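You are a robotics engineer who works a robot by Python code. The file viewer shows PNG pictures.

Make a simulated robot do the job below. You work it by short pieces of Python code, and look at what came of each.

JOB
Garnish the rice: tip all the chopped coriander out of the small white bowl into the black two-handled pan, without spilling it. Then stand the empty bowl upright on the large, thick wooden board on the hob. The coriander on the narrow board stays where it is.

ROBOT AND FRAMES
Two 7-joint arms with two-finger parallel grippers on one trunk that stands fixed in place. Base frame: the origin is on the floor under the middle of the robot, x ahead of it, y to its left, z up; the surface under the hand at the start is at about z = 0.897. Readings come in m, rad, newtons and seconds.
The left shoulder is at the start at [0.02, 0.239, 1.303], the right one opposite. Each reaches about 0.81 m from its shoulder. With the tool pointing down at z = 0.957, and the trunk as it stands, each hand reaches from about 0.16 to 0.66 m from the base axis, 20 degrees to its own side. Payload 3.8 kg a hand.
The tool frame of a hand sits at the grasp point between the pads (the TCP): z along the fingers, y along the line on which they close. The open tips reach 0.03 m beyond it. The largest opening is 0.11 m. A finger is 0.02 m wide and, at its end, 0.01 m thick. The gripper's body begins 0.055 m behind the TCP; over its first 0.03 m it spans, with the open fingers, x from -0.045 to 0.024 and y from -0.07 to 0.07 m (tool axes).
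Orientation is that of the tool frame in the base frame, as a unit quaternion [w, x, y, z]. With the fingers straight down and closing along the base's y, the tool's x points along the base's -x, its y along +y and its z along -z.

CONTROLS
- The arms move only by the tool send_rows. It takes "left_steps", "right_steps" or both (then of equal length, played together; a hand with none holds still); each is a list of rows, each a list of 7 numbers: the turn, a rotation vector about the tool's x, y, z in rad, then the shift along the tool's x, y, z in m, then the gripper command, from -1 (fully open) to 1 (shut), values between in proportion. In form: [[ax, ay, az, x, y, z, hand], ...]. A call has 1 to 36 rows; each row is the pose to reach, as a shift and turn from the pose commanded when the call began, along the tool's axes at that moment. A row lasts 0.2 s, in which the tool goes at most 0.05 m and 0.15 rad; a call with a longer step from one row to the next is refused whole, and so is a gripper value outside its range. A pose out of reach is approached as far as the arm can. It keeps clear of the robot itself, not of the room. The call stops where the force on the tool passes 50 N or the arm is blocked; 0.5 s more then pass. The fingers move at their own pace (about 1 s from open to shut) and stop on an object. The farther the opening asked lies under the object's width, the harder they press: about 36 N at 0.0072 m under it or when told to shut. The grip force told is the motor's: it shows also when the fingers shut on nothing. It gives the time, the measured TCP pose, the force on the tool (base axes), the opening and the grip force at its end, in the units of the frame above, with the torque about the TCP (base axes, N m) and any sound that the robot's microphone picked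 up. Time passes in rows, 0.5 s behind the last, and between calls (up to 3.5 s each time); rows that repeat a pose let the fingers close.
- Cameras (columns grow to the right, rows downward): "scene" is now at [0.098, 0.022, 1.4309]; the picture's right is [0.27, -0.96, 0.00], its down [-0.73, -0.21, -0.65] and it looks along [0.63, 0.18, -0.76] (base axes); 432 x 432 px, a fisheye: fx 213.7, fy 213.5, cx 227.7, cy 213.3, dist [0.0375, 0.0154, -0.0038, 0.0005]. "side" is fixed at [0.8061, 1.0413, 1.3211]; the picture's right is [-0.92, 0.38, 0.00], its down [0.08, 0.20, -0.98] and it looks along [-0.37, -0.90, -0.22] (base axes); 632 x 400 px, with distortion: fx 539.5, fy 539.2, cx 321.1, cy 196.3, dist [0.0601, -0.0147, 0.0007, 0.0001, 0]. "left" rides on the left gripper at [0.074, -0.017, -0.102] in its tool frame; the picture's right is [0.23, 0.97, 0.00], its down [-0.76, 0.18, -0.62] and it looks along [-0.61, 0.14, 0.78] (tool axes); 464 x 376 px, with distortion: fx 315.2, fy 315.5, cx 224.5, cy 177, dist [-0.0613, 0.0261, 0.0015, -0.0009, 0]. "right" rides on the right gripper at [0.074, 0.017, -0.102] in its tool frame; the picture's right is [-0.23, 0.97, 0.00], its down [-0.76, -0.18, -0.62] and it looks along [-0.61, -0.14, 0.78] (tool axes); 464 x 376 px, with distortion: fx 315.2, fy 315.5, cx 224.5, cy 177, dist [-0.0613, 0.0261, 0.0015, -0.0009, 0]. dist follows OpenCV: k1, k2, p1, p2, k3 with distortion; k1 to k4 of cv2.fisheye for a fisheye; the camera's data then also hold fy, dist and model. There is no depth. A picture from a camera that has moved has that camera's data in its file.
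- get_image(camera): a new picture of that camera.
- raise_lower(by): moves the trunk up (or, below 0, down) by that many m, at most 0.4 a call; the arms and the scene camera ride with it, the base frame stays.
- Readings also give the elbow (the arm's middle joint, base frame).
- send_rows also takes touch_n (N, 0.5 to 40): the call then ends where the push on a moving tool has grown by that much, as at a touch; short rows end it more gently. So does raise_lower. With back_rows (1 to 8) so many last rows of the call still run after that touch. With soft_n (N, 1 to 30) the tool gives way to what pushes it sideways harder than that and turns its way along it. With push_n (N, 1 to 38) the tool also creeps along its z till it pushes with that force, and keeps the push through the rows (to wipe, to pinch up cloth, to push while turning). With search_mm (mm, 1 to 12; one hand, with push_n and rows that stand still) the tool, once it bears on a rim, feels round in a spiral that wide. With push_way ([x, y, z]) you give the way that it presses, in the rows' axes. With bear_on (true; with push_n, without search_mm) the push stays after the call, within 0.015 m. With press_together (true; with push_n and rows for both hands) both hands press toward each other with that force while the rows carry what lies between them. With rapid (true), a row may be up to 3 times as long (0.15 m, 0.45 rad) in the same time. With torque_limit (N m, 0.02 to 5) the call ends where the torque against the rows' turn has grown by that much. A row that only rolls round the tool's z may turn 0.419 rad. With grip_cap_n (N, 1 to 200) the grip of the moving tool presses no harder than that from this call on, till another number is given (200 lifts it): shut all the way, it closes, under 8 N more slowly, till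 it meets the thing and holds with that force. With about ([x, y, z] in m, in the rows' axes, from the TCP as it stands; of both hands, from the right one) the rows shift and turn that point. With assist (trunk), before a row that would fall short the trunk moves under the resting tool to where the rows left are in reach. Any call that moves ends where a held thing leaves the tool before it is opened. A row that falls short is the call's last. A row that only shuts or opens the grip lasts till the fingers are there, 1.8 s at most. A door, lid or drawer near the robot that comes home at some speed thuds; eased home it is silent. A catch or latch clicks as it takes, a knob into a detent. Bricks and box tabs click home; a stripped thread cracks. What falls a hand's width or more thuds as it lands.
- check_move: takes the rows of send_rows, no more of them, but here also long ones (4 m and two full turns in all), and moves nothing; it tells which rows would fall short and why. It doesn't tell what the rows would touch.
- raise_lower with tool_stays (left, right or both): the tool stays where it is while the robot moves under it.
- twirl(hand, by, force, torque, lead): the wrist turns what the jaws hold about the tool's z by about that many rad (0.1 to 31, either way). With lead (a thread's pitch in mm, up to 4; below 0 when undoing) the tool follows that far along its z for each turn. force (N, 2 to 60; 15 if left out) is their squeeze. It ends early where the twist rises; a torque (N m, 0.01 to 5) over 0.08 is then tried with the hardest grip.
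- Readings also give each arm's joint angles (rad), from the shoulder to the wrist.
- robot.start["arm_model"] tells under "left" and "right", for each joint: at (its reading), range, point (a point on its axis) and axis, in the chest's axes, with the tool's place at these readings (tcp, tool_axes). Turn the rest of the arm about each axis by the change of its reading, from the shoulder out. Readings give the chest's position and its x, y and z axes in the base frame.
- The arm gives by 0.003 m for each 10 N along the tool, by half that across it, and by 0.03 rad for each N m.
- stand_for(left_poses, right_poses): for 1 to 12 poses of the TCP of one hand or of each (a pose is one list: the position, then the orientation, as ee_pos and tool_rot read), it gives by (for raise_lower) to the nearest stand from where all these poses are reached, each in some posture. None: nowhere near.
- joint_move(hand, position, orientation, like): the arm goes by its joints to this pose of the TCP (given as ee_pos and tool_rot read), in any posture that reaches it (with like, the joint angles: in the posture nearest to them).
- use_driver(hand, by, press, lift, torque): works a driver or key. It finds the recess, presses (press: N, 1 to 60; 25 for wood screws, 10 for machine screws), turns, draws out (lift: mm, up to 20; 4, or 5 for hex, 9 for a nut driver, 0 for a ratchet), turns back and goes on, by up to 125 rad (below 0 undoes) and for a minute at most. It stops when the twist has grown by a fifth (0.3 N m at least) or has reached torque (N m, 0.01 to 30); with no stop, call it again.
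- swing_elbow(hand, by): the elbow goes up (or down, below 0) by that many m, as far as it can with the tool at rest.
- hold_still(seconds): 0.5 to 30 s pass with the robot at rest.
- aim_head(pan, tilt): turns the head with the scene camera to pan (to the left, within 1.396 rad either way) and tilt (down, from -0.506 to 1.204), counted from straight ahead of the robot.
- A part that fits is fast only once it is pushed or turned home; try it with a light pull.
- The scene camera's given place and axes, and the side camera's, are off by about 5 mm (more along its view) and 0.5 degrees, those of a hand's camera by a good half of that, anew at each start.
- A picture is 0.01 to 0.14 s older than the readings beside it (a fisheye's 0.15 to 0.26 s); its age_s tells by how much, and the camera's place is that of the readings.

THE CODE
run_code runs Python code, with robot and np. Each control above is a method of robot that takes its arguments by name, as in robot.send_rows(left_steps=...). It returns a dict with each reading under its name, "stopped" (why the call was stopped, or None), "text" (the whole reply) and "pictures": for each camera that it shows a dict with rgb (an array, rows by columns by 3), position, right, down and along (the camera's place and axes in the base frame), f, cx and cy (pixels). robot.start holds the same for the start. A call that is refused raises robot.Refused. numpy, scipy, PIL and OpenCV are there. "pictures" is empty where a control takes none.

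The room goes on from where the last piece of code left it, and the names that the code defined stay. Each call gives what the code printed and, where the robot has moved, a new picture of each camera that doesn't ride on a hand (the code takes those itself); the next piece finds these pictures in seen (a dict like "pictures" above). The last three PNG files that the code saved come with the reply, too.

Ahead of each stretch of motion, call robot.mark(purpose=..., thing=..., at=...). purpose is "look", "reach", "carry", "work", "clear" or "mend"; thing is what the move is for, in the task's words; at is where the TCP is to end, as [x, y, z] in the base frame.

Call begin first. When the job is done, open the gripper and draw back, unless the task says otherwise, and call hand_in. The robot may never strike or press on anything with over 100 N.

Request:
begin()

```text
The code runs in /workdir/runs/start0.
time_s: 0.0
left_ee_pos: [0.2878, 0.3096, 1.3609]
left_tool_rot: [0.001, -0.001, 1.0, -0.001]
left_contact_force: [-0.3, 0.3, -0.2]
left_ft_torque: [-0.02, 0.0, -0.01]
left_grip_width: 0.11
left_finger_force: 0.1
left_joint angles: [-0.089, 2.159, 0.653, 2.059, -0.801, 1.693, -2.375]
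left_elbow: [0.0607, 0.4963, 1.4932]
right_ee_pos: [0.4774, -0.049, 1.3049]
right_tool_rot: [0.001, -0.001, 1.0, -0.001]
right_contact_force: [-0.8, -0.4, 0.1]
right_ft_torque: [0.01, 0.0, 0.0]
right_grip_width: 0.1101
right_finger_force: 0.2
right_joint angles: [1.822, 0.237, -1.337, 1.295, -1.403, 1.915, -2.026]
right_elbow: [0.3299, -0.2876, 1.3895]
trunk travel left (down, up): [-0.4, 0.17]
chest position: [0.0008, -0.0007, 1.3032]
chest axes: [[1.0, 0.0, 0.0], [0.0, 1.0, 0.0], [0.0, 0.0, 1.0]]
head pan, tilt: [0.278, 0.857]
at 0 s; pictures: scene, side
```

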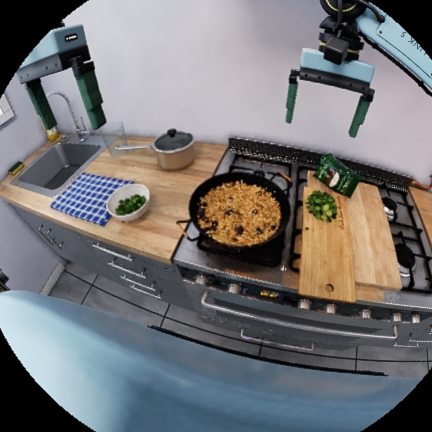

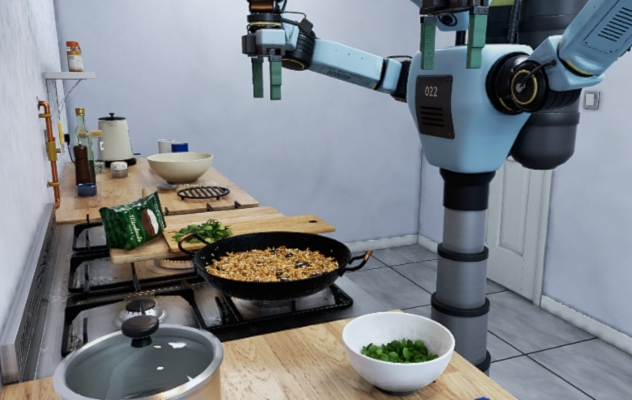

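```python
import numpy as np, cv2, json
from PIL import Image
print(robot.start.keys())
print({k:(v if k!='rgb' else v.shape) for k,v in robot.start['pictures']['scene'].items()})
print(robot.start['arm_model'])
P={}
for c in ['scene','side','left','right']:
    r=robot.get_image(camera=c)
    P[c]=r['pictures'][c]
    print(c,{k:(v if k!='rgb' else v.shape) for k,v in P[c].items()})
def save(p,name,s=2,box=None):
    im=p['rgb']
    if box: im=im[box[1]:box[3],box[0]:box[2]]
    im=cv2.resize(im,None,fx=s,fy=s,interpolation=cv2.INTER_CUBIC)
    Image.fromarray(im).save(name)
save(P['scene'],'scene.png',3)
save(P['left'],'left.png',2)
save(P['right'],'right.png',2)
```

```text
dict_keys(['stopped', 'text', 'time_s', 'left_ee_pos', 'left_tool_rot', 'left_contact_force', 'left_ft_torque', 'left_grip_width', 'left_finger_force', 'left_joint angles', 'left_elbow', 'right_ee_pos', 'right_tool_rot', 'right_contact_force', 'right_ft_torque', 'right_grip_width', 'right_finger_force', 'right_joint angles', 'right_elbow', 'trunk travel left (down, up)', 'chest position', 'chest axes', 'head pan, tilt', 'pictures', 'arm_model'])
{'position': array([0.098 , 0.022 , 1.4309]), 'right': array([ 0.2745, -0.9616,  0.    ]), 'down': array([-0.7271, -0.2076, -0.6544]), 'along': array([ 0.6293,  0.1797, -0.7561]), 'f': 213.7, 'cx': 227.7, 'cy': 213.3, 'fy': 213.5, 'dist': array([ 0.0375,  0.0154, -0.0038,  0.0005]), 'model': 'fisheye', 'age_s': 0.187, 'rgb': (432, 432, 3)}
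{'left': {'at': [-0.08988, 2.15967, 0.65223, 2.05862, -0.80111, 1.69227, -2.37539], 'range': [[-1.15192, 2.96706], [-0.40143, 2.56563], [-2.56563, 2.56563], [0.03491, 2.51327], [-2.86234, 2.86234], [-2.00713, 2.00713], [-3.00197, 3.00197]], 'point': [[0.02, 0.1698, 0.0], [0.02, 0.2388, 0.0], [0.0248, 0.3192, 0.0535], [0.0608, 0.4969, 0.1911], [0.1419, 0.4485, 0.2231], [0.2867, 0.3094, 0.2478], [0.2868, 0.3093, 0.1928]], 'axis': [[0.0, -1.0, 0.0], [0.996, 0.0, -0.0897], [-0.0498, -0.8316, -0.5532], [0.5452, 0.4414, -0.7127], [-0.7158, 0.6876, -0.1218], [0.6928, 0.7212, 0.0003], [-0.0006, 0.0002, 1.0]], 'slides': [False, False, False, False, False, False, False], 'tcp': [0.2868, 0.3093, 0.0578], 'tool_axes': [[-1.0, -0.001, -0.0006], [-0.001, 1.0, -0.0002], [0.0006, -0.0002, -1.0]]}, 'right': {'at': [1.823, 0.23771, -1.3364, 1.29538, -1.40342, 1.91498, -2.02598], 'range': [[-1.15192, 2.96706], [-0.40143, 2.56563], [-2.56563, 2.56563], [0.03491, 2.51327], [-2.86234, 2.86234], [-2.00713, 2.00713], [-3.00197, 3.00197]], 'point': [[0.02, -0.1698, 0.0], [0.02, -0.2388, 0.0], [0.111, -0.2616, 0.0235], [0.3283, -0.2868, 0.0865], [0.3931, -0.2206, 0.1233], [0.4769, -0.0495, 0.1916], [0.4768, -0.0494, 0.1366]], 'axis': [[0.0, -1.0, 0.0], [0.2495, 0.0, -0.9684], [0.9411, -0.2355, 0.2425], [-0.2957, -0.2257, 0.9282], [0.4137, 0.8456, 0.3374], [-0.8983, 0.4394, 0.0003], [-0.0002, 0.0002, -1.0]], 'slides': [False, False, False, False, False, False, False], 'tcp': [0.4768, -0.0494, 0.0016], 'tool_axes': [[-1.0, -0.0003, 0.0002], [-0.0003, 1.0, 0.0002], [-0.0002, 0.0002, -1.0]]}}
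scene {'position': array([0.098 , 0.022 , 1.4309]), 'right': array([ 0.2745, -0.9616,  0.    ]), 'down': array([-0.7271, -0.2076, -0.6544]), 'along': array([ 0.6293,  0.1797, -0.7561]), 'f': 213.7, 'cx': 227.7, 'cy': 213.3, 'fy': 213.5, 'dist': array([ 0.0375,  0.0154, -0.0038,  0.0005]), 'model': 'fisheye', 'age_s': 0.187, 'rgb': (432, 432, 3)}
side {'position': array([0.8061, 1.0413, 1.3211]), 'right': array([-0.9236,  0.3834,  0.    ]), 'down': array([ 0.0826,  0.1991, -0.9765]), 'along': array([-0.3744, -0.9019, -0.2155]), 'f': 539.5, 'cx': 321.1, 'cy': 196.3, 'fy': 539.2, 'dist': array([ 0.0601, -0.0147,  0.0007,  0.0001,  0.    ]), 'model': 'radial', 'age_s': 0.078, 'rgb': (400, 632, 3)}
left {'position': array([0.2119, 0.2915, 1.4637]), 'right': array([-0.2277,  0.9737, -0.    ]), 'down': array([0.7612, 0.1781, 0.6236]), 'along': array([ 0.6072,  0.142 , -0.7817]), 'f': 315.2, 'cx': 224.5, 'cy': 177.0, 'fy': 315.5, 'dist': array([-0.0613,  0.0261,  0.0015, -0.0009,  0.    ]), 'model': 'radial', 'age_s': 0.083, 'rgb': (376, 464, 3)}
right {'position': array([ 0.4033, -0.032 ,  1.407 ]), 'right': array([2.267e-01, 9.740e-01, 2.000e-04]), 'down': array([ 0.7625, -0.1776,  0.6222]), 'along': array([ 0.6061, -0.1409, -0.7828]), 'f': 315.2, 'cx': 224.5, 'cy': 177.0, 'fy': 315.5, 'dist': array([-0.0613,  0.0261,  0.0015, -0.0009,  0.    ]), 'model': 'radial', 'age_s': 0.082, 'rgb': (376, 464, 3)}
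at 0 s; pictures: scene.png, left.png, right.png
```

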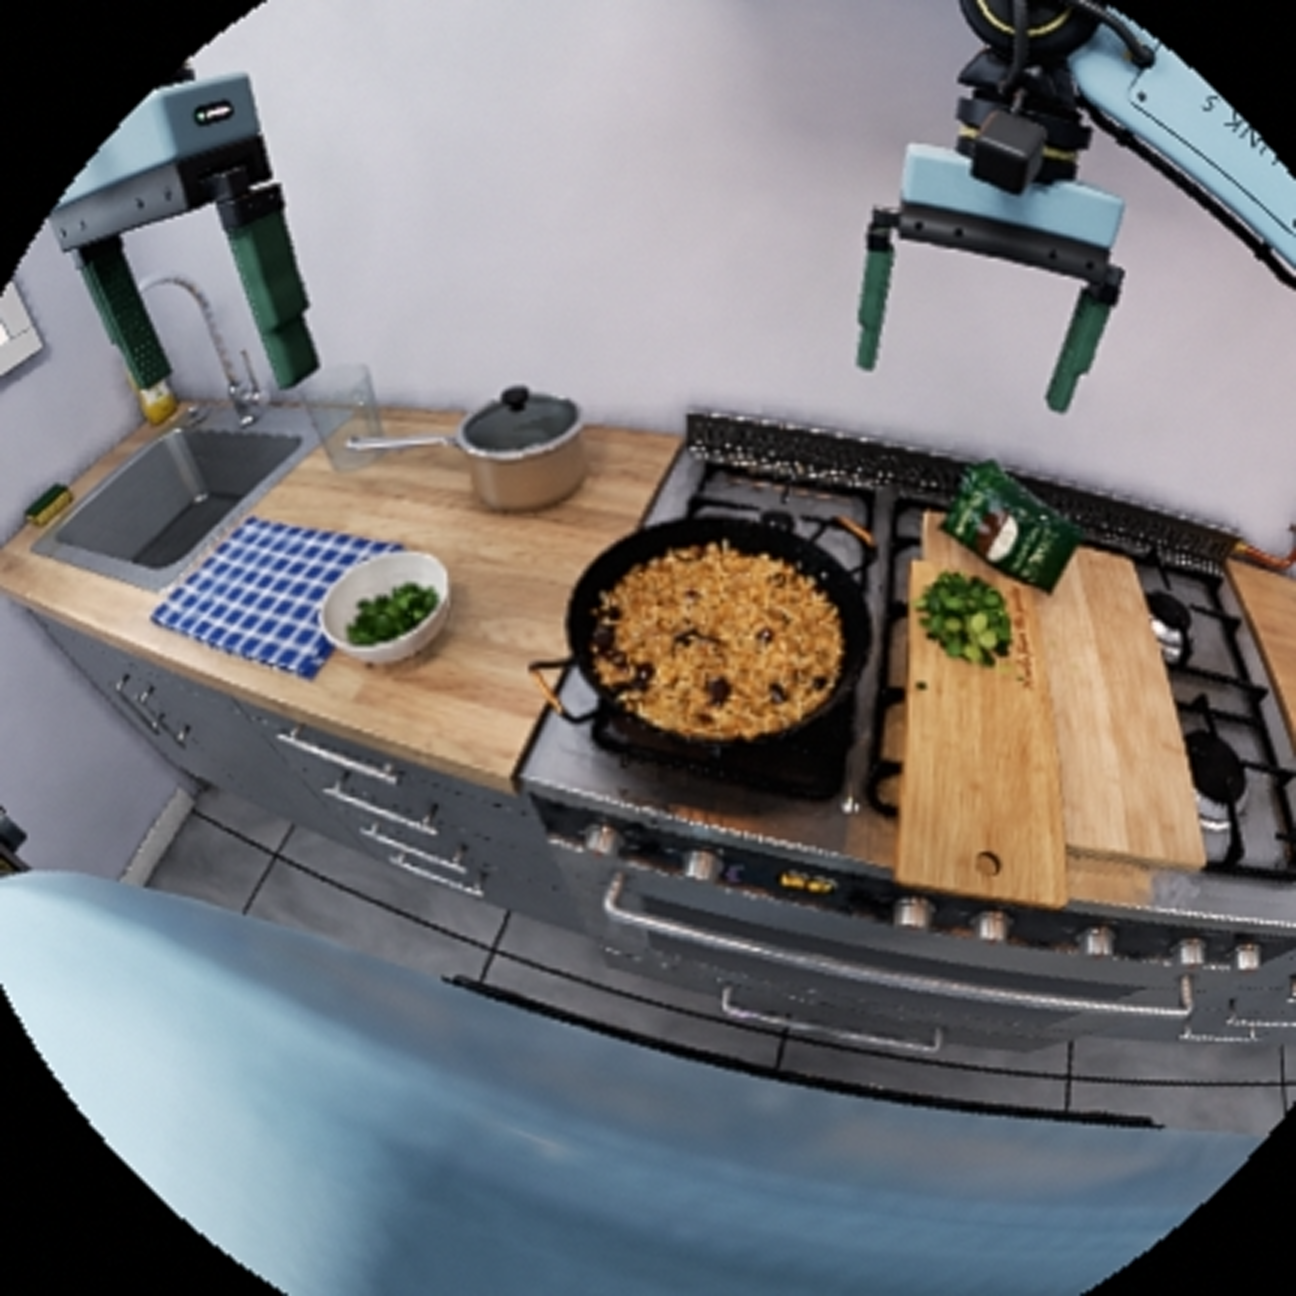

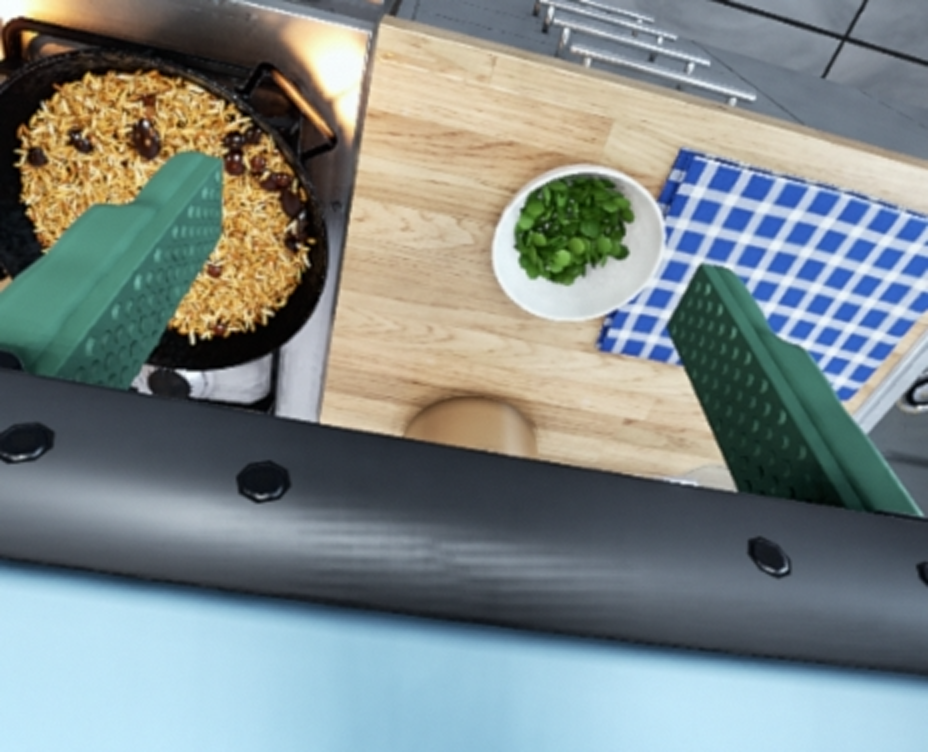

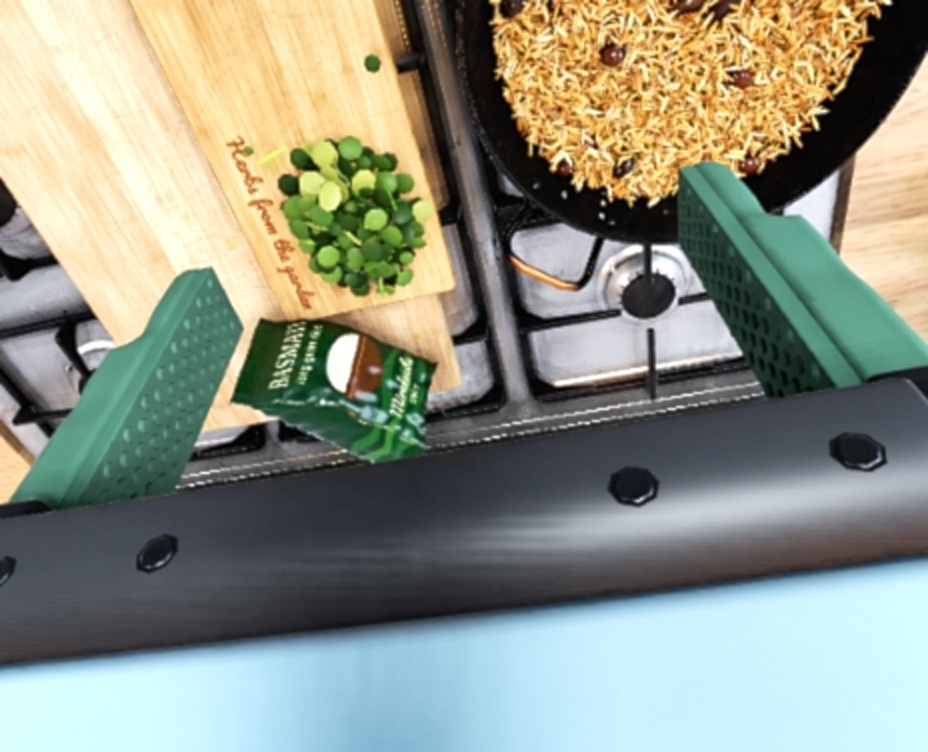

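```python
def Kmat(p): return np.array([[p['f'],0,p['cx']],[0,p.get('fy',p['f']),p['cy']],[0,0,1.]])
def Rm(p): return np.stack([p['right'],p['down'],p['along']],1)
def ray(p,uv):
    uv=np.array(uv,float).reshape(-1,1,2)
    if p['model']=='fisheye':
        n=cv2.fisheye.undistortPoints(uv,Kmat(p),np.array(p['dist']).reshape(4,1))
    else:
        n=cv2.undistortPointsIter(uv,Kmat(p),np.array(p['dist']),None,None,(3,100,1e-9))
    n=n.reshape(-1,2); d=np.c_[n,np.ones(len(n))]@Rm(p).T
    return d/np.linalg.norm(d,axis=1,keepdims=True)
def proj(p,X):
    X=np.array(X,float).reshape(-1,3)
    c=(X-p['position'])@Rm(p)
    if p['model']=='fisheye':
        r=np.hypot(c[:,0],c[:,1]); th=np.arctan2(r,c[:,2]); k=p['dist']
        thd=th*(1+k[0]*th**2+k[1]*th**4+k[2]*th**6+k[3]*th**8)
        return np.c_[p['cx']+p['f']*thd*c[:,0]/r,p['cy']+p['fy']*thd*c[:,1]/r]
    uv,_=cv2.projectPoints(c,np.zeros(3),np.zeros(3),Kmat(p),np.array(p['dist']))
    return uv.reshape(-1,2)
def onz(p,uv,z):
    d=ray(p,uv); t=(z-p['position'][2])/d[:,2]
    return p['position']+d*t[:,None]
def tri(obs):
    A=np.zeros((3,3));b=np.zeros(3)
    for p,uv in obs:
        d=ray(p,uv)[0]; M=np.eye(3)-np.outer(d,d); A+=M; b+=M@p['position']
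    X=np.linalg.solve(A,b)
    return X,[np.round(proj(p,X)[0]-np.array(uv),1) for p,uv in obs]
def crop(p,box,s,name,pts=None,grid=10):
    im=p['rgb'][box[1]:box[3],box[0]:box[2]]
    im=cv2.resize(im,None,fx=s,fy=s,interpolation=cv2.INTER_CUBIC).copy()
    if grid:
        for u in range((box[0]//grid+1)*grid,box[2],grid):
            x=int((u-box[0]+.5)*s); cv2.line(im,(x,0),(x,8),(255,0,0),1)
            if u%(2*grid)==0: cv2.putText(im,str(u),(x-12,20),0,0.4,(255,0,0),1)
        for v in range((box[1]//grid+1)*grid,box[3],grid):
            y=int((v-box[1]+.5)*s); cv2.line(im,(0,y),(8,y),(255,0,0),1)
            if v%(2*grid)==0: cv2.putText(im,str(v),(10,y+4),0,0.4,(255,0,0),1)
    if pts is not None:
        for u,v in pts:
            cv2.circle(im,(int((u-box[0]+.5)*s),int((v-box[1]+.5)*s)),1,(255,0,255),-1)
    Image.fromarray(im).save(name)
crop(P['side'],(320,290,480,400),7,'a.png')
crop(P['left'],(230,60,360,190),8,'b.png')
crop(P['side'],(80,170,400,330),4,'c.png')
```

```text
at 0 s; pictures: a.png, b.png, c.png
```

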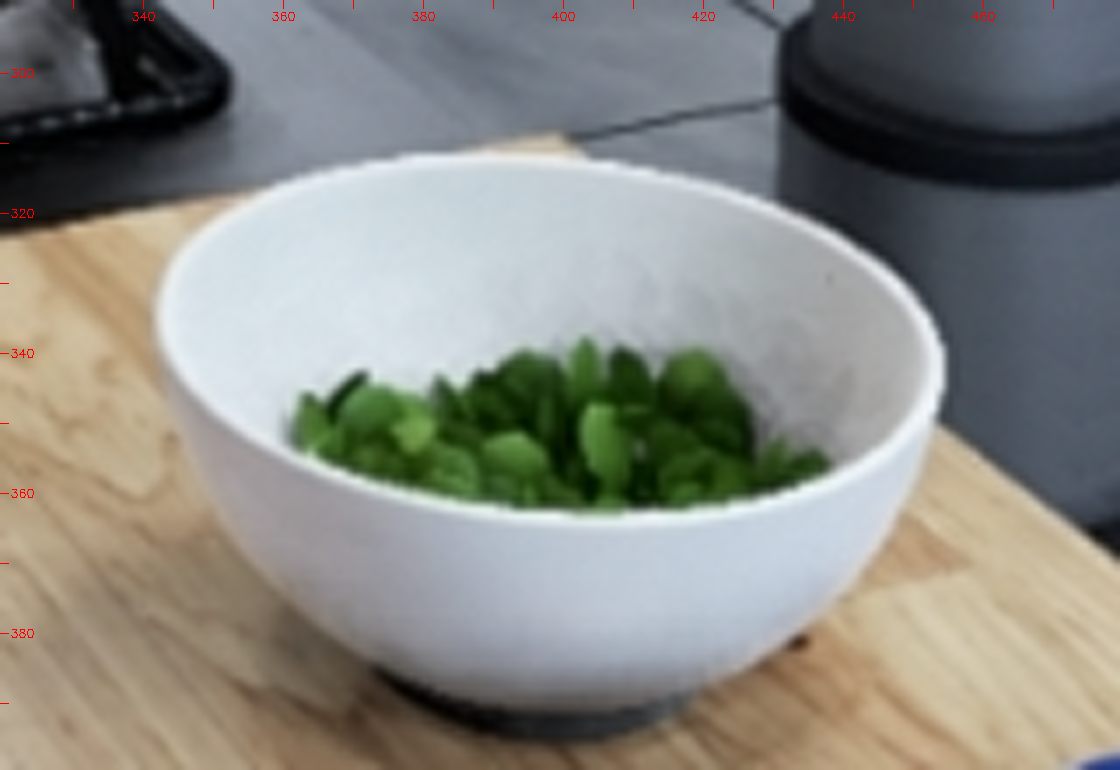

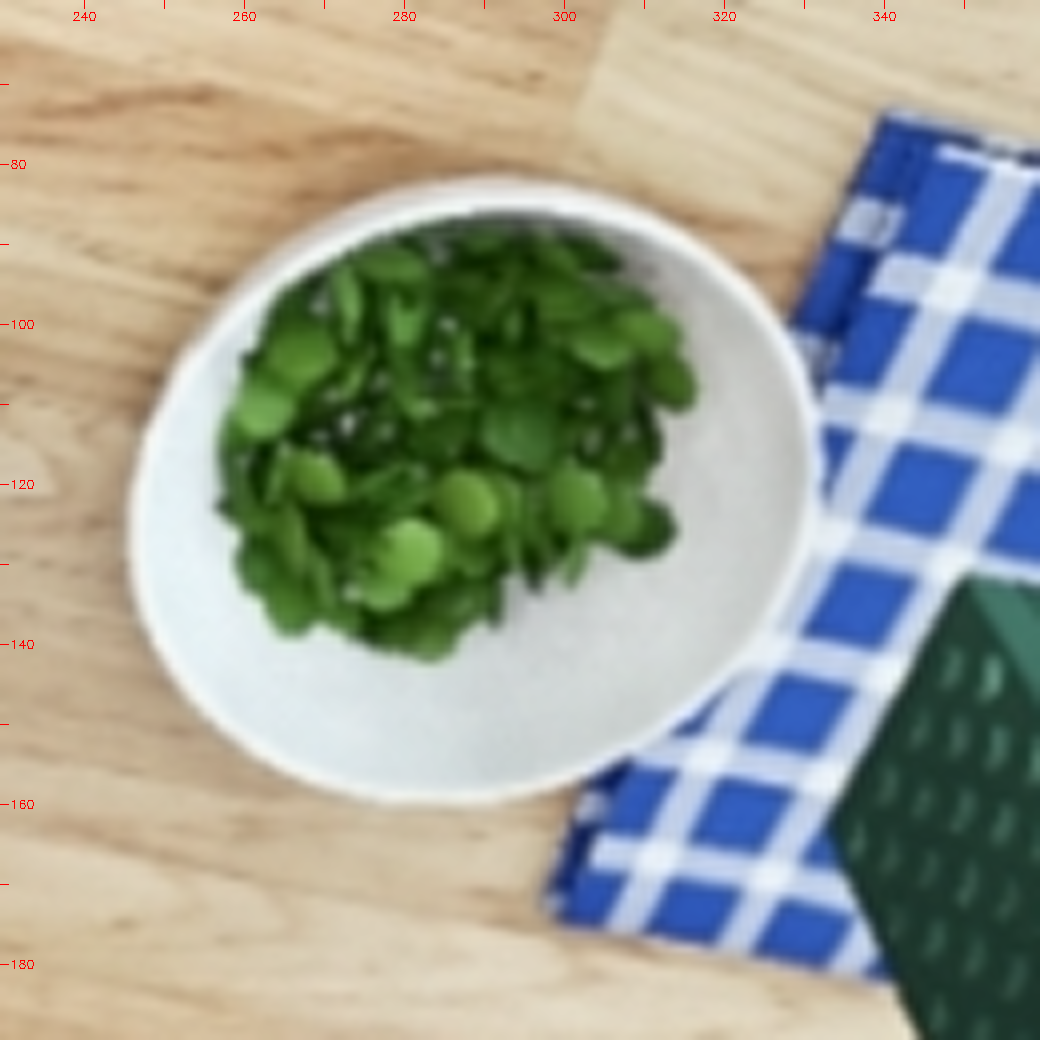

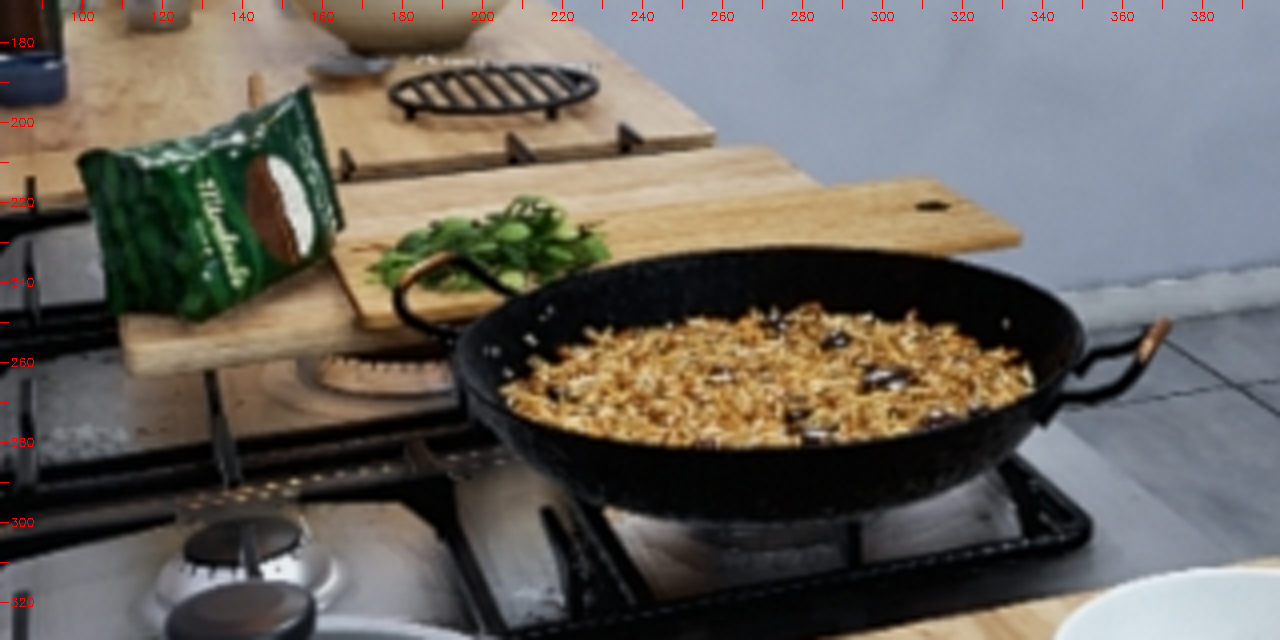

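```python
crop(P['scene'],(95,170,165,235),14,'a.png')
crop(P['scene'],(170,155,305,275),8,'b.png')
crop(P['scene'],(285,140,425,315),6,'c.png')
```

```text
at 0 s; pictures: a.png, b.png, c.png
```

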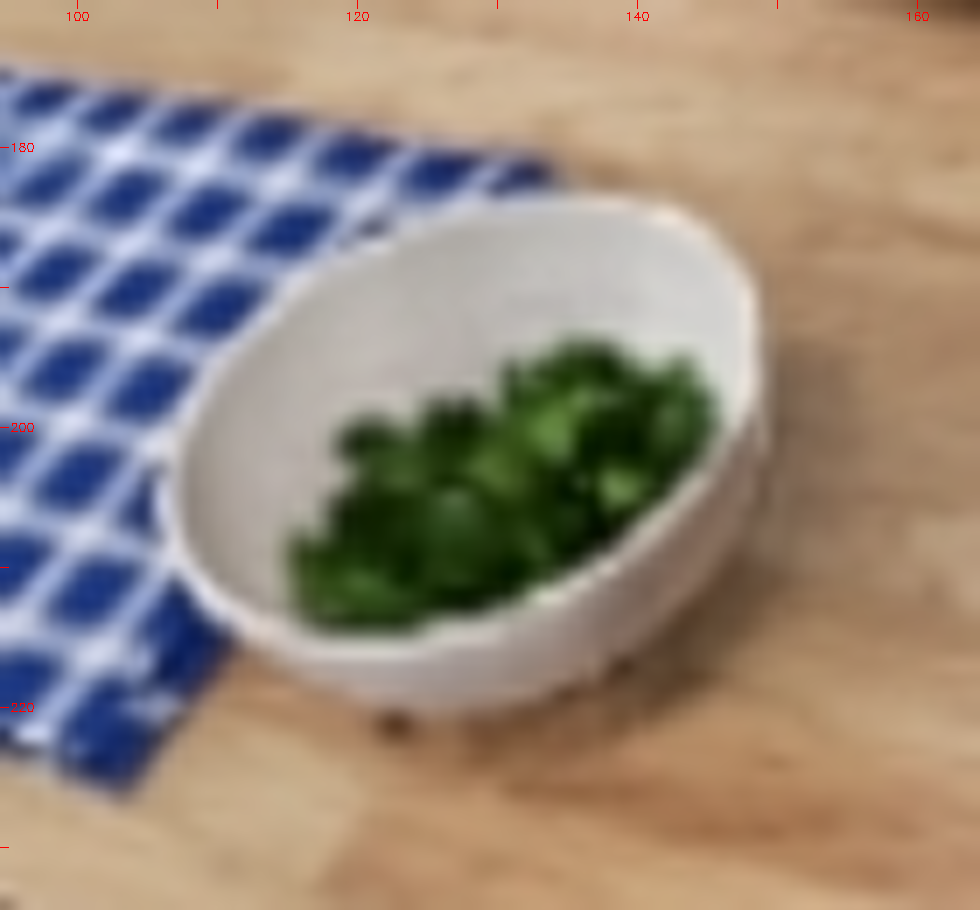

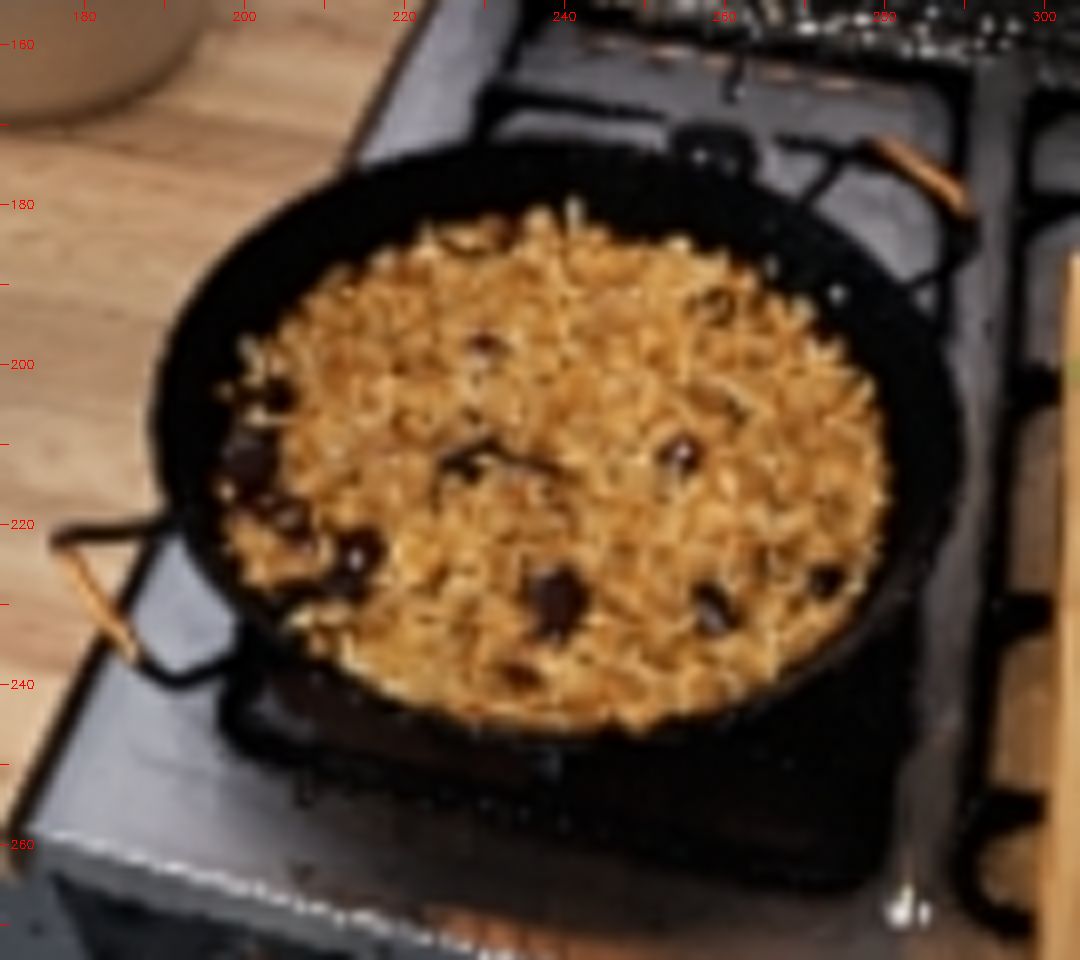

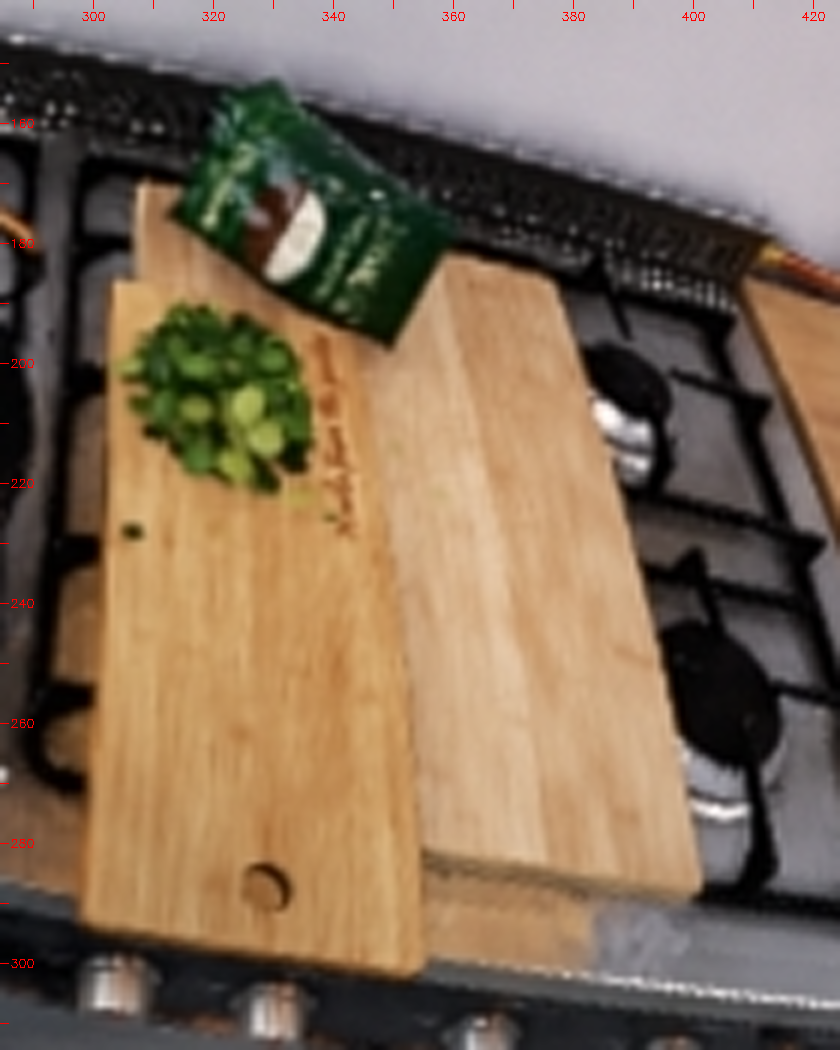

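```python
from scipy.optimize import least_squares
def px(pts,box,s): return np.array(pts,float)/s+np.array(box[:2])-0.5
rim={'side':px([(156,320),(200,228),(300,175),(470,152),(650,165),(800,218),(900,290),(945,370),(900,445),(780,500),(600,522),(420,503),(280,458),(190,395)],(320,290),7),
'left':px([(128,535),(150,420),(215,325),(300,255),(400,205),(520,190),(640,205),(750,280),(810,380),(822,470),(795,600),(720,695),(600,770),(450,803),(300,783),(190,705),(140,615)],(230,60),8),
'scene':px([(160,490),(200,370),(300,275),(450,210),(600,192),(700,225),(760,310),(760,400),(700,500),(600,580),(480,642),(350,662),(240,635),(180,570)],(95,170),14)}
def fitc(obs,x0):
    def res(x):
        out=[]
        for c,uv in obs.items():
            p=P[c] if isinstance(c,str) else c
            X=onz(p,uv,x[2]); out+=list(np.hypot(X[:,0]-x[0],X[:,1]-x[1])-x[3])
        return np.array(out)
    s=least_squares(res,x0); return s.x,np.std(s.fun)
print('bowl',fitc(rim,[.45,.45,.96,.07]))
for cs in [('side','left'),('side','scene'),('left','scene')]:
    print(cs,fitc({c:rim[c] for c in cs},[.45,.45,.96,.07]))
for c in rim:
    for z in (.95,.96,.97):
        X=onz(P[c],rim[c],z); s=least_squares(lambda x:np.hypot(X[:,0]-x[0],X[:,1]-x[1])-x[2],[.45,.45,.07]); print(c,z,s.x.round(4),np.std(s.fun).round(4))
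pan={'side':px([(452,360),(500,305),(600,267),(800,245),(950,258),(1050,295),(1086,345),(1040,400),(900,445),(750,455),(600,442),(490,405)],(80,170),4),
'scene':px([(150,420),(180,310),(250,235),(350,175),(520,140),(700,160),(850,240),(940,350),(965,460),(930,560),(830,660),(700,725),(550,745),(380,715),(250,635),(175,520)],(170,155),8),
'right':px([(456,50),(470,120),(510,180),(580,225),(650,241),(800,200),(870,135),(915,65)],(0,0),2),
'left':px([(0,92),(60,58),(130,54),(200,75),(270,125),(315,190),(329,255),(315,310),(270,355),(200,370)],(0,0),2)}
print('pan',fitc(pan,[.5,.1,.99,.15]))
# board corners
sc=lambda x,y:px([(x,y)],(285,140),6)[0]; sd=lambda x,y:px([(x,y)],(80,170),4)[0]; rt=lambda x,y:px([(x,y)],(0,0),2)[0]
print('big far-left',tri([(P['scene'],sc(137,185)),(P['side'],sd(128,350)),(P['right'],rt(460,385))]))
print('big near-right',tri([(P['scene'],sc(703,885)),(P['side'],sd(765,146))]))
print('narrow near-left',tri([(P['scene'],sc(82,918)),(P['side'],sd(1021,232))]))
print('narrow near-right',tri([(P['scene'],sc(422,968)),(P['side'],sd(932,177))]))
print('narrow far-left',tri([(P['scene'],sc(113,281)),(P['side'],sd(362,318)),(P['right'],rt(455,288))]))
print('hole',tri([(P['scene'],sc(266,886)),(P['side'],sd(931,206))]))
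```

```text
bowl (array([0.44901301, 0.45821634, 0.97903255, 0.07555209]), np.float64(0.0031837095643121437))
('side', 'left') (array([0.45105778, 0.46008752, 0.98084763, 0.07538815]), np.float64(0.0024523938695222426))
('side', 'scene') (array([0.44863316, 0.45521804, 0.97822096, 0.07551382]), np.float64(0.0024305932556008465))
('left', 'scene') (array([0.45437678, 0.46649269, 0.96807531, 0.07734569]), np.float64(0.0009324571792025332))
side 0.95 [0.422  0.405  0.0818] 0.001
side 0.96 [0.4324 0.4221 0.0796] 0.0009
side 0.97 [0.4427 0.4393 0.0774] 0.0009
left 0.95 [0.4637 0.4727 0.0804] 0.0006
left 0.96 [0.4588 0.4692 0.0789] 0.0006
left 0.97 [0.4539 0.4656 0.0773] 0.0006
scene 0.95 [0.4677 0.4841 0.0801] 0.001
scene 0.96 [0.46   0.4745 0.0784] 0.001
scene 0.97 [0.4523 0.4649 0.0767] 0.001
pan (array([0.5104984 , 0.10224765, 0.99306933, 0.14771402]), np.float64(0.004320322583795755))
big far-left (array([ 0.79262393, -0.10589294,  0.95480725]), [array([ 2.1, -0.5]), array([1.6, 1.7]), array([3.5, 0. ])])
big near-right (array([ 0.36428818, -0.39515021,  0.96186028]), [array([ 0.2, -0.3]), array([0.3, 0.2])])
narrow near-left (array([ 0.29819433, -0.09076446,  0.96982266]), [array([ 0.8, -0.9]), array([1.1, 0.5])])
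narrow near-right (array([ 0.30018538, -0.23454049,  0.97088929]), [array([ 0.2, -0.3]), array([0.3, 0.1])])
narrow far-left (array([ 0.67930168, -0.08736532,  0.96376996]), [array([ 1.7, -0.6]), array([1.3, 1.3]), array([2.7, 0. ])])
hole (array([ 0.3264716 , -0.16570656,  0.9699814 ]), [array([ 0.7, -0.9]), array([0.9, 0.6])])
at 0 s; pictures: none, as the robot has not moved
```

```python
from scipy.spatial.transform import Rotation as Rot
def q2R(q): return Rot.from_quat([q[1],q[2],q[3],q[0]]).as_matrix()
def R2q(R):
    q=Rot.from_matrix(R).as_quat(); return [q[3],q[0],q[1],q[2]]
S=robot.start
tips=[]
for h in ('left','right'):
    R=q2R(S[h+'_tool_rot']); t=np.array(S[h+'_ee_pos'])
    for sy in (-1,1):
        for y in (.055,.065):
            for x in (-.01,.01): tips.append(t+R@[x,sy*y,.03])
tips=np.array(tips)
crop(P['side'],(230,0,500,120),5,'a.png',pts=proj(P['side'],tips))
crop(P['scene'],(20,60,130,150),9,'b.png',pts=proj(P['scene'],tips))
crop(P['scene'],(270,70,390,150),9,'c.png',pts=proj(P['scene'],tips))
print(np.c_[tips,proj(P['side'],tips),proj(P['scene'],tips)].round(3))
```

```text
[[ 2.98000e-01  2.55000e-01  1.33100e+00  4.22374e+02  7.05920e+01
   1.02940e+02  1.18510e+02]
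 [ 2.78000e-01  2.55000e-01  1.33100e+00  4.32633e+02  7.06180e+01
   9.31880e+01  1.25545e+02]
 [ 2.98000e-01  2.45000e-01  1.33100e+00  4.19051e+02  7.06560e+01
   1.08051e+02  1.18436e+02]
 [ 2.78000e-01  2.45000e-01  1.33100e+00  4.29232e+02  7.06830e+01
   9.82820e+01  1.25542e+02]
 [ 2.98000e-01  3.65000e-01  1.33100e+00  4.63993e+02  6.97480e+01
   5.83990e+01  1.20371e+02]
 [ 2.78000e-01  3.65000e-01  1.33100e+00  4.75192e+02  6.97640e+01
   4.94520e+01  1.26634e+02]
 [ 2.98000e-01  3.75000e-01  1.33100e+00  4.68309e+02  6.96560e+01
   5.52180e+01  1.20588e+02]
 [ 2.78000e-01  3.75000e-01  1.33100e+00  4.79602e+02  6.96710e+01
   4.63710e+01  1.26784e+02]
 [ 4.88000e-01 -1.04000e-01  1.27500e+00  2.53651e+02  9.89330e+01
   3.50522e+02  1.29882e+02]
 [ 4.68000e-01 -1.04000e-01  1.27500e+00  2.62632e+02  9.88310e+01
   3.52459e+02  1.34652e+02]
 [ 4.88000e-01 -1.14000e-01  1.27500e+00  2.52388e+02  9.87510e+01
   3.55405e+02  1.31176e+02]
 [ 4.68000e-01 -1.14000e-01  1.27500e+00  2.61309e+02  9.86510e+01
   3.57510e+02  1.36000e+02]
 [ 4.87000e-01  6.00000e-03  1.27500e+00  2.68948e+02  1.01133e+02
   2.93879e+02  1.17276e+02]
 [ 4.67000e-01  6.00000e-03  1.27500e+00  2.78642e+02  1.01000e+02
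   2.93596e+02  1.21439e+02]
 [ 4.87000e-01  1.60000e-02  1.27500e+00  2.70480e+02  1.01352e+02
   2.88579e+02  1.16317e+02]
 [ 4.67000e-01  1.60000e-02  1.27500e+00  2.80245e+02  1.01216e+02
   2.88075e+02  1.20431e+02]]
at 0 s; pictures: a.png, b.png, c.png
```

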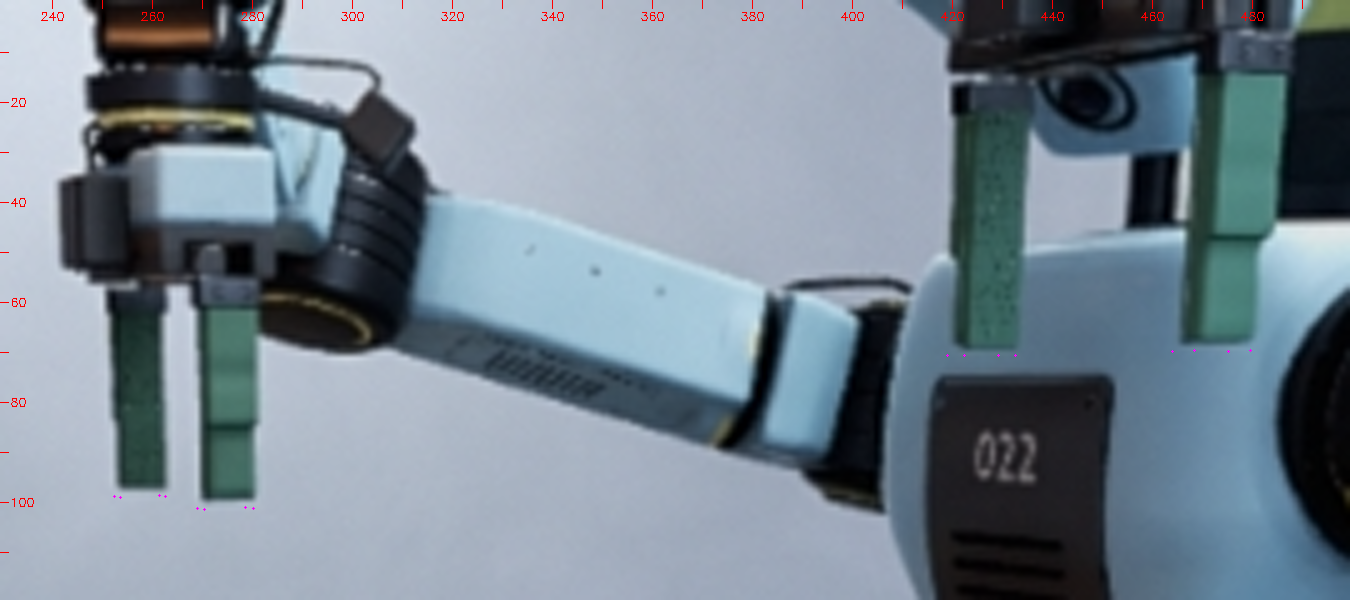

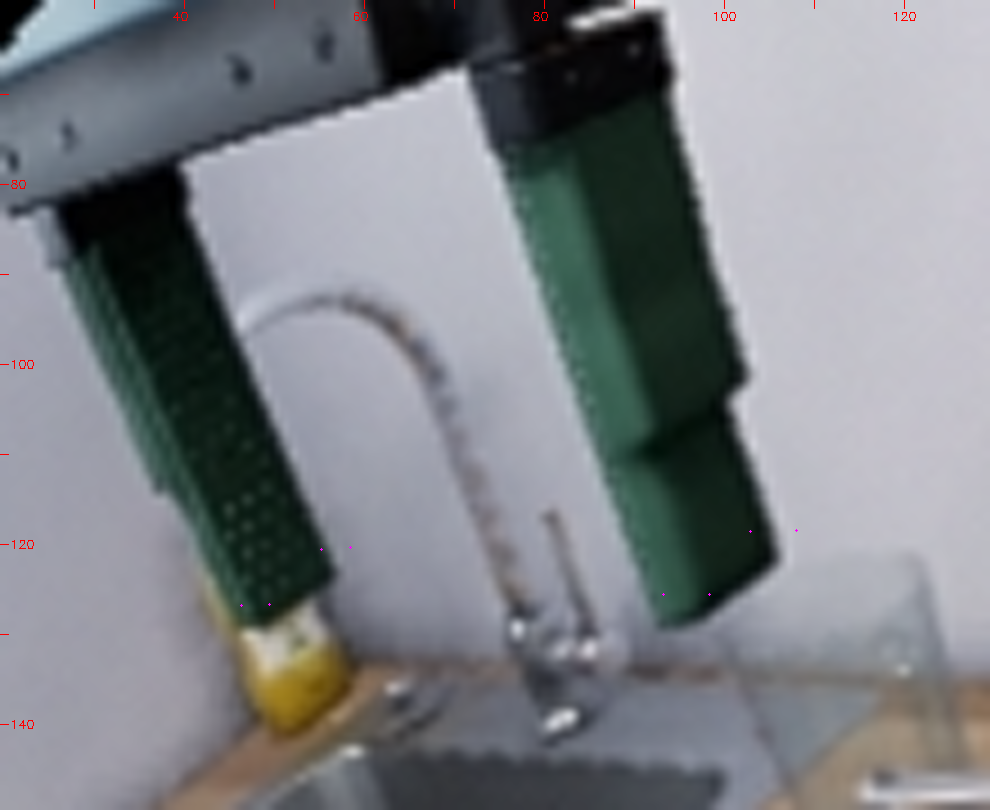

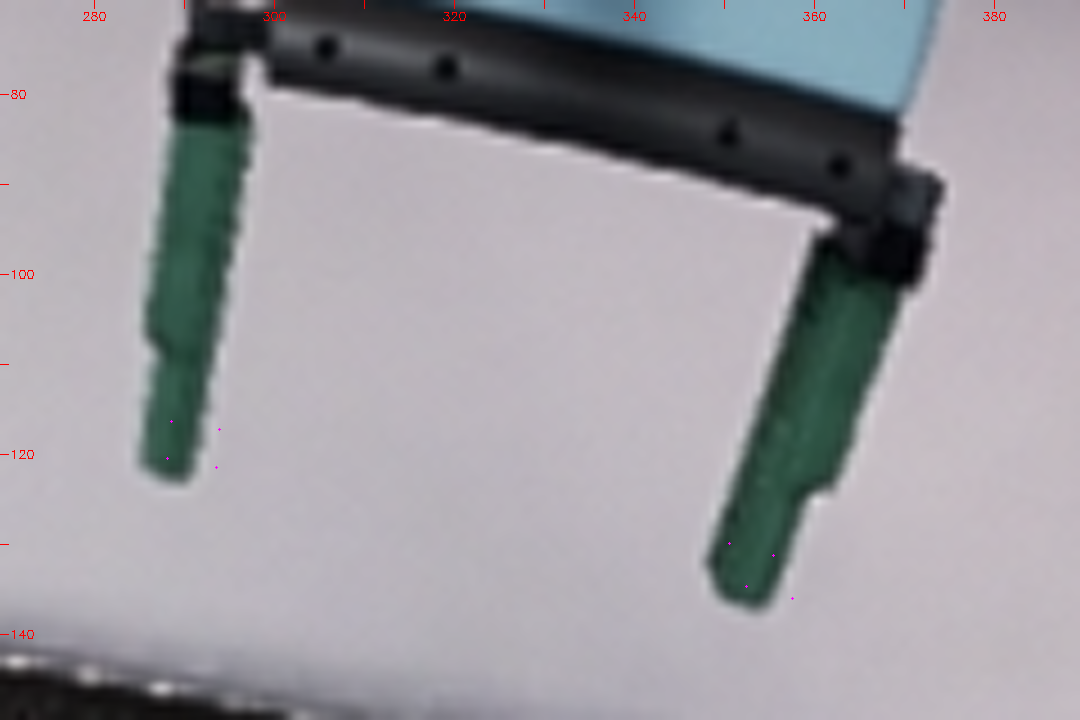

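```python
cams=['scene','side','left','right']
def adj(p,d):
    q=dict(p); R=Rot.from_rotvec(d[:3]).as_matrix()
    Rc=Rm(p)@R
    q['right'],q['down'],q['along']=Rc[:,0],Rc[:,1],Rc[:,2]; q['position']=p['position']+Rm(p)@d[3:]
    return q
known=[]
for i in range(16):
    left=i<8
    if i in (0,3,4,7,8,11,12,15):
        known.append(('side',tips[i],proj(P['side'],tips[i])[0]+((1.2,-1.3) if left else (0.8,-1.7))))
        known.append(('scene',tips[i],proj(P['scene'],tips[i])[0]+((-1.4,3.3) if left else (-2.8,1.4))))
scb=lambda x,y:px([(x,y)],(170,155),8)[0]; s3=lambda x,y:px([(x,y)],(0,0),3)[0]; lf=rt
sda=lambda x,y:px([(x,y)],(320,290),7)[0]; lfb=lambda x,y:px([(x,y)],(230,60),8)[0]; sca=lambda x,y:px([(x,y)],(95,170),14)[0]
pts={
'bigFL':{'scene':sc(137,185),'side':sd(128,350),'right':rt(460,385)},
'bigNR':{'scene':sc(703,885),'side':sd(765,146)},
'nNL':{'scene':sc(82,918),'side':sd(1021,232)},
'nNR':{'scene':sc(422,968),'side':sd(932,177)},
'nFL':{'scene':sc(113,281),'side':sd(362,318),'right':rt(455,288)},
'hole':{'scene':sc(266,886),'side':sd(931,206)},
'leaf':{'scene':sc(132,531),'right':rt(372,63)},
'raisA':{'scene':scb(557,600),'side':sd(885,378),'left':lf(146,138)},
'raisB':{'scene':scb(712,607),'side':sd(838,340),'left':lf(80,141)},
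'raisC':{'scene':scb(827,580),'side':sd(777,323),'left':lf(37,156),'right':rt(512,5)},
'raisD':{'scene':scb(680,455),'side':sd(722,374),'right':rt(612,54)},
'raisE':{'scene':scb(484,346),'left':lf(214,270),'right':rt(742,77)},
'ctr':{'scene':s3(513,778),'side':sda(560,135),'left':lf(381,21)},
'cloth1':{'scene':sca(125,795),'left':lfb(885,112)},
'cloth2':{'scene':sca(555,160),'left':lfb(548,912)},
}
names=list(pts); X0=np.array([tri([(P[c],uv) for c,uv in pts[n].items()])[0] for n in names])
sig={'scene':(0.5,.005),'side':(0.5,.005),'left':(.3,.003),'right':(.3,.003)}
def unpack(x):
    C={c:adj(P[c],x[6*i:6*i+6]) for i,c in enumerate(cams)}
    return C,x[24:28],x[28:32],x[32:].reshape(-1,3)
def res(x):
    C,b,pn,X=unpack(x); r=[]
    for i,c in enumerate(cams):
        r+=list(x[6*i:6*i+3]/np.radians(sig[c][0])); r+=list(x[6*i+3:6*i+6]/(sig[c][1]*np.array([1,1,1.5])))
    for c,Xk,uv in known: r+=list((proj(C[c],Xk)[0]-uv)/1.2)
    for n,Xn in zip(names,X):
        for c,uv in pts[n].items(): r+=list((proj(C[c],Xn)[0]-uv)/0.7)
    for obs,cc,s in ((rim,b,.0015),(pan,pn,.003)):
        for c,uv in obs.items():
            Y=onz(C[c],uv,cc[2]); r+=list((np.hypot(Y[:,0]-cc[0],Y[:,1]-cc[1])-cc[3])/s)
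    r.append((X[names.index('ctr')][2]-.897)/.003)
    return np.array(r)
x0=np.r_[np.zeros(24),.45,.46,.97,.077,.51,.1,.99,.148,X0.ravel()]
s=least_squares(res,x0,loss='soft_l1')
C,bw,pn,X=unpack(s.x)
dcam={c:s.x[6*i:6*i+6] for i,c in enumerate(cams)}
for c in cams: print(c,np.degrees(dcam[c][:3]).round(2),(dcam[c][3:]*1000).round(1))
print('bowl',bw.round(4),'pan',pn.round(4),'rms',np.std(s.fun))
for n,Xn in zip(names,X): print(n,Xn.round(4),[np.round(proj(C[c],Xn)[0]-uv,1) for c,uv in pts[n].items()])
```

```text
scene [-0.03  0.43  0.39] [ 0.3 -2.6 -3.7]
side [-0.4  -0.03 -0.18] [-0.7 -3.2 -1.4]
left [-0.1  -0.25 -0.29] [-3.1  0.2  4.1]
right [-0.08  0.13  0.02] [ 1.6  0.7 -1.8]
bowl [0.4532 0.4566 0.9777 0.0755] pan [0.5157 0.1012 0.9891 0.1478] rms 0.5897661749813087
bigFL [ 0.7973 -0.1102  0.9511] [array([0.7, 0. ]), array([0.1, 0.1]), array([0.2, 0. ])]
bigNR [ 0.3644 -0.4085  0.9528] [array([-0.4,  0.6]), array([-0.5, -0.5])]
nNL [ 0.2993 -0.0952  0.9637] [array([ 0.2, -0.3]), array([0.3, 0.2])]
nNR [ 0.3005 -0.243   0.9632] [array([-0.3,  0.4]), array([-0.5, -0.3])]
nFL [ 0.6831 -0.0899  0.9599] [array([-0.1,  0. ]), array([0.1, 0.1]), array([-0. ,  0.1])]
hole [ 0.3274 -0.1721  0.9632] [array([ 0.1, -0.1]), array([0.1, 0.1])]
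leaf [ 0.4941 -0.1031  0.9675] [array([0.2, 0. ]), array([ 0.1, -0. ])]
raisA [0.45   0.0826 0.9521] [array([0.6, 0.5]), array([1.4, 0.1]), array([-0. ,  1.3])]
raisB [0.4597 0.0308 0.957 ] [array([ 0.2, -0.2]), array([0., 0.]), array([ 0.1, -0.1])]
raisC [ 0.4817 -0.0067  0.9573] [array([-0. , -0.2]), array([-0.4,  0.1]), array([0.1, 0.4]), array([-0.2, -0.6])]
raisD [0.5275 0.0545 0.9553] [array([ 0.3, -0.1]), array([0.7, 0.2]), array([0. , 0.3])]
raisE [0.5603 0.141  0.9581] [array([-0.1, -0. ]), array([-0.,  0.]), array([-0., -0.])]
ctr [0.3271 0.2548 0.9079] [array([-0.9,  0.6]), array([-0.3,  0.3]), array([-0.2,  0.1])]
cloth1 [0.3652 0.5324 0.9122] [array([-0.1,  0.1]), array([-0.,  0.])]
cloth2 [0.5876 0.5364 0.9241] [array([-0.1,  0.2]), array([-0.1,  0.1])]
at 0 s; pictures: none, as the robot has not moved
```

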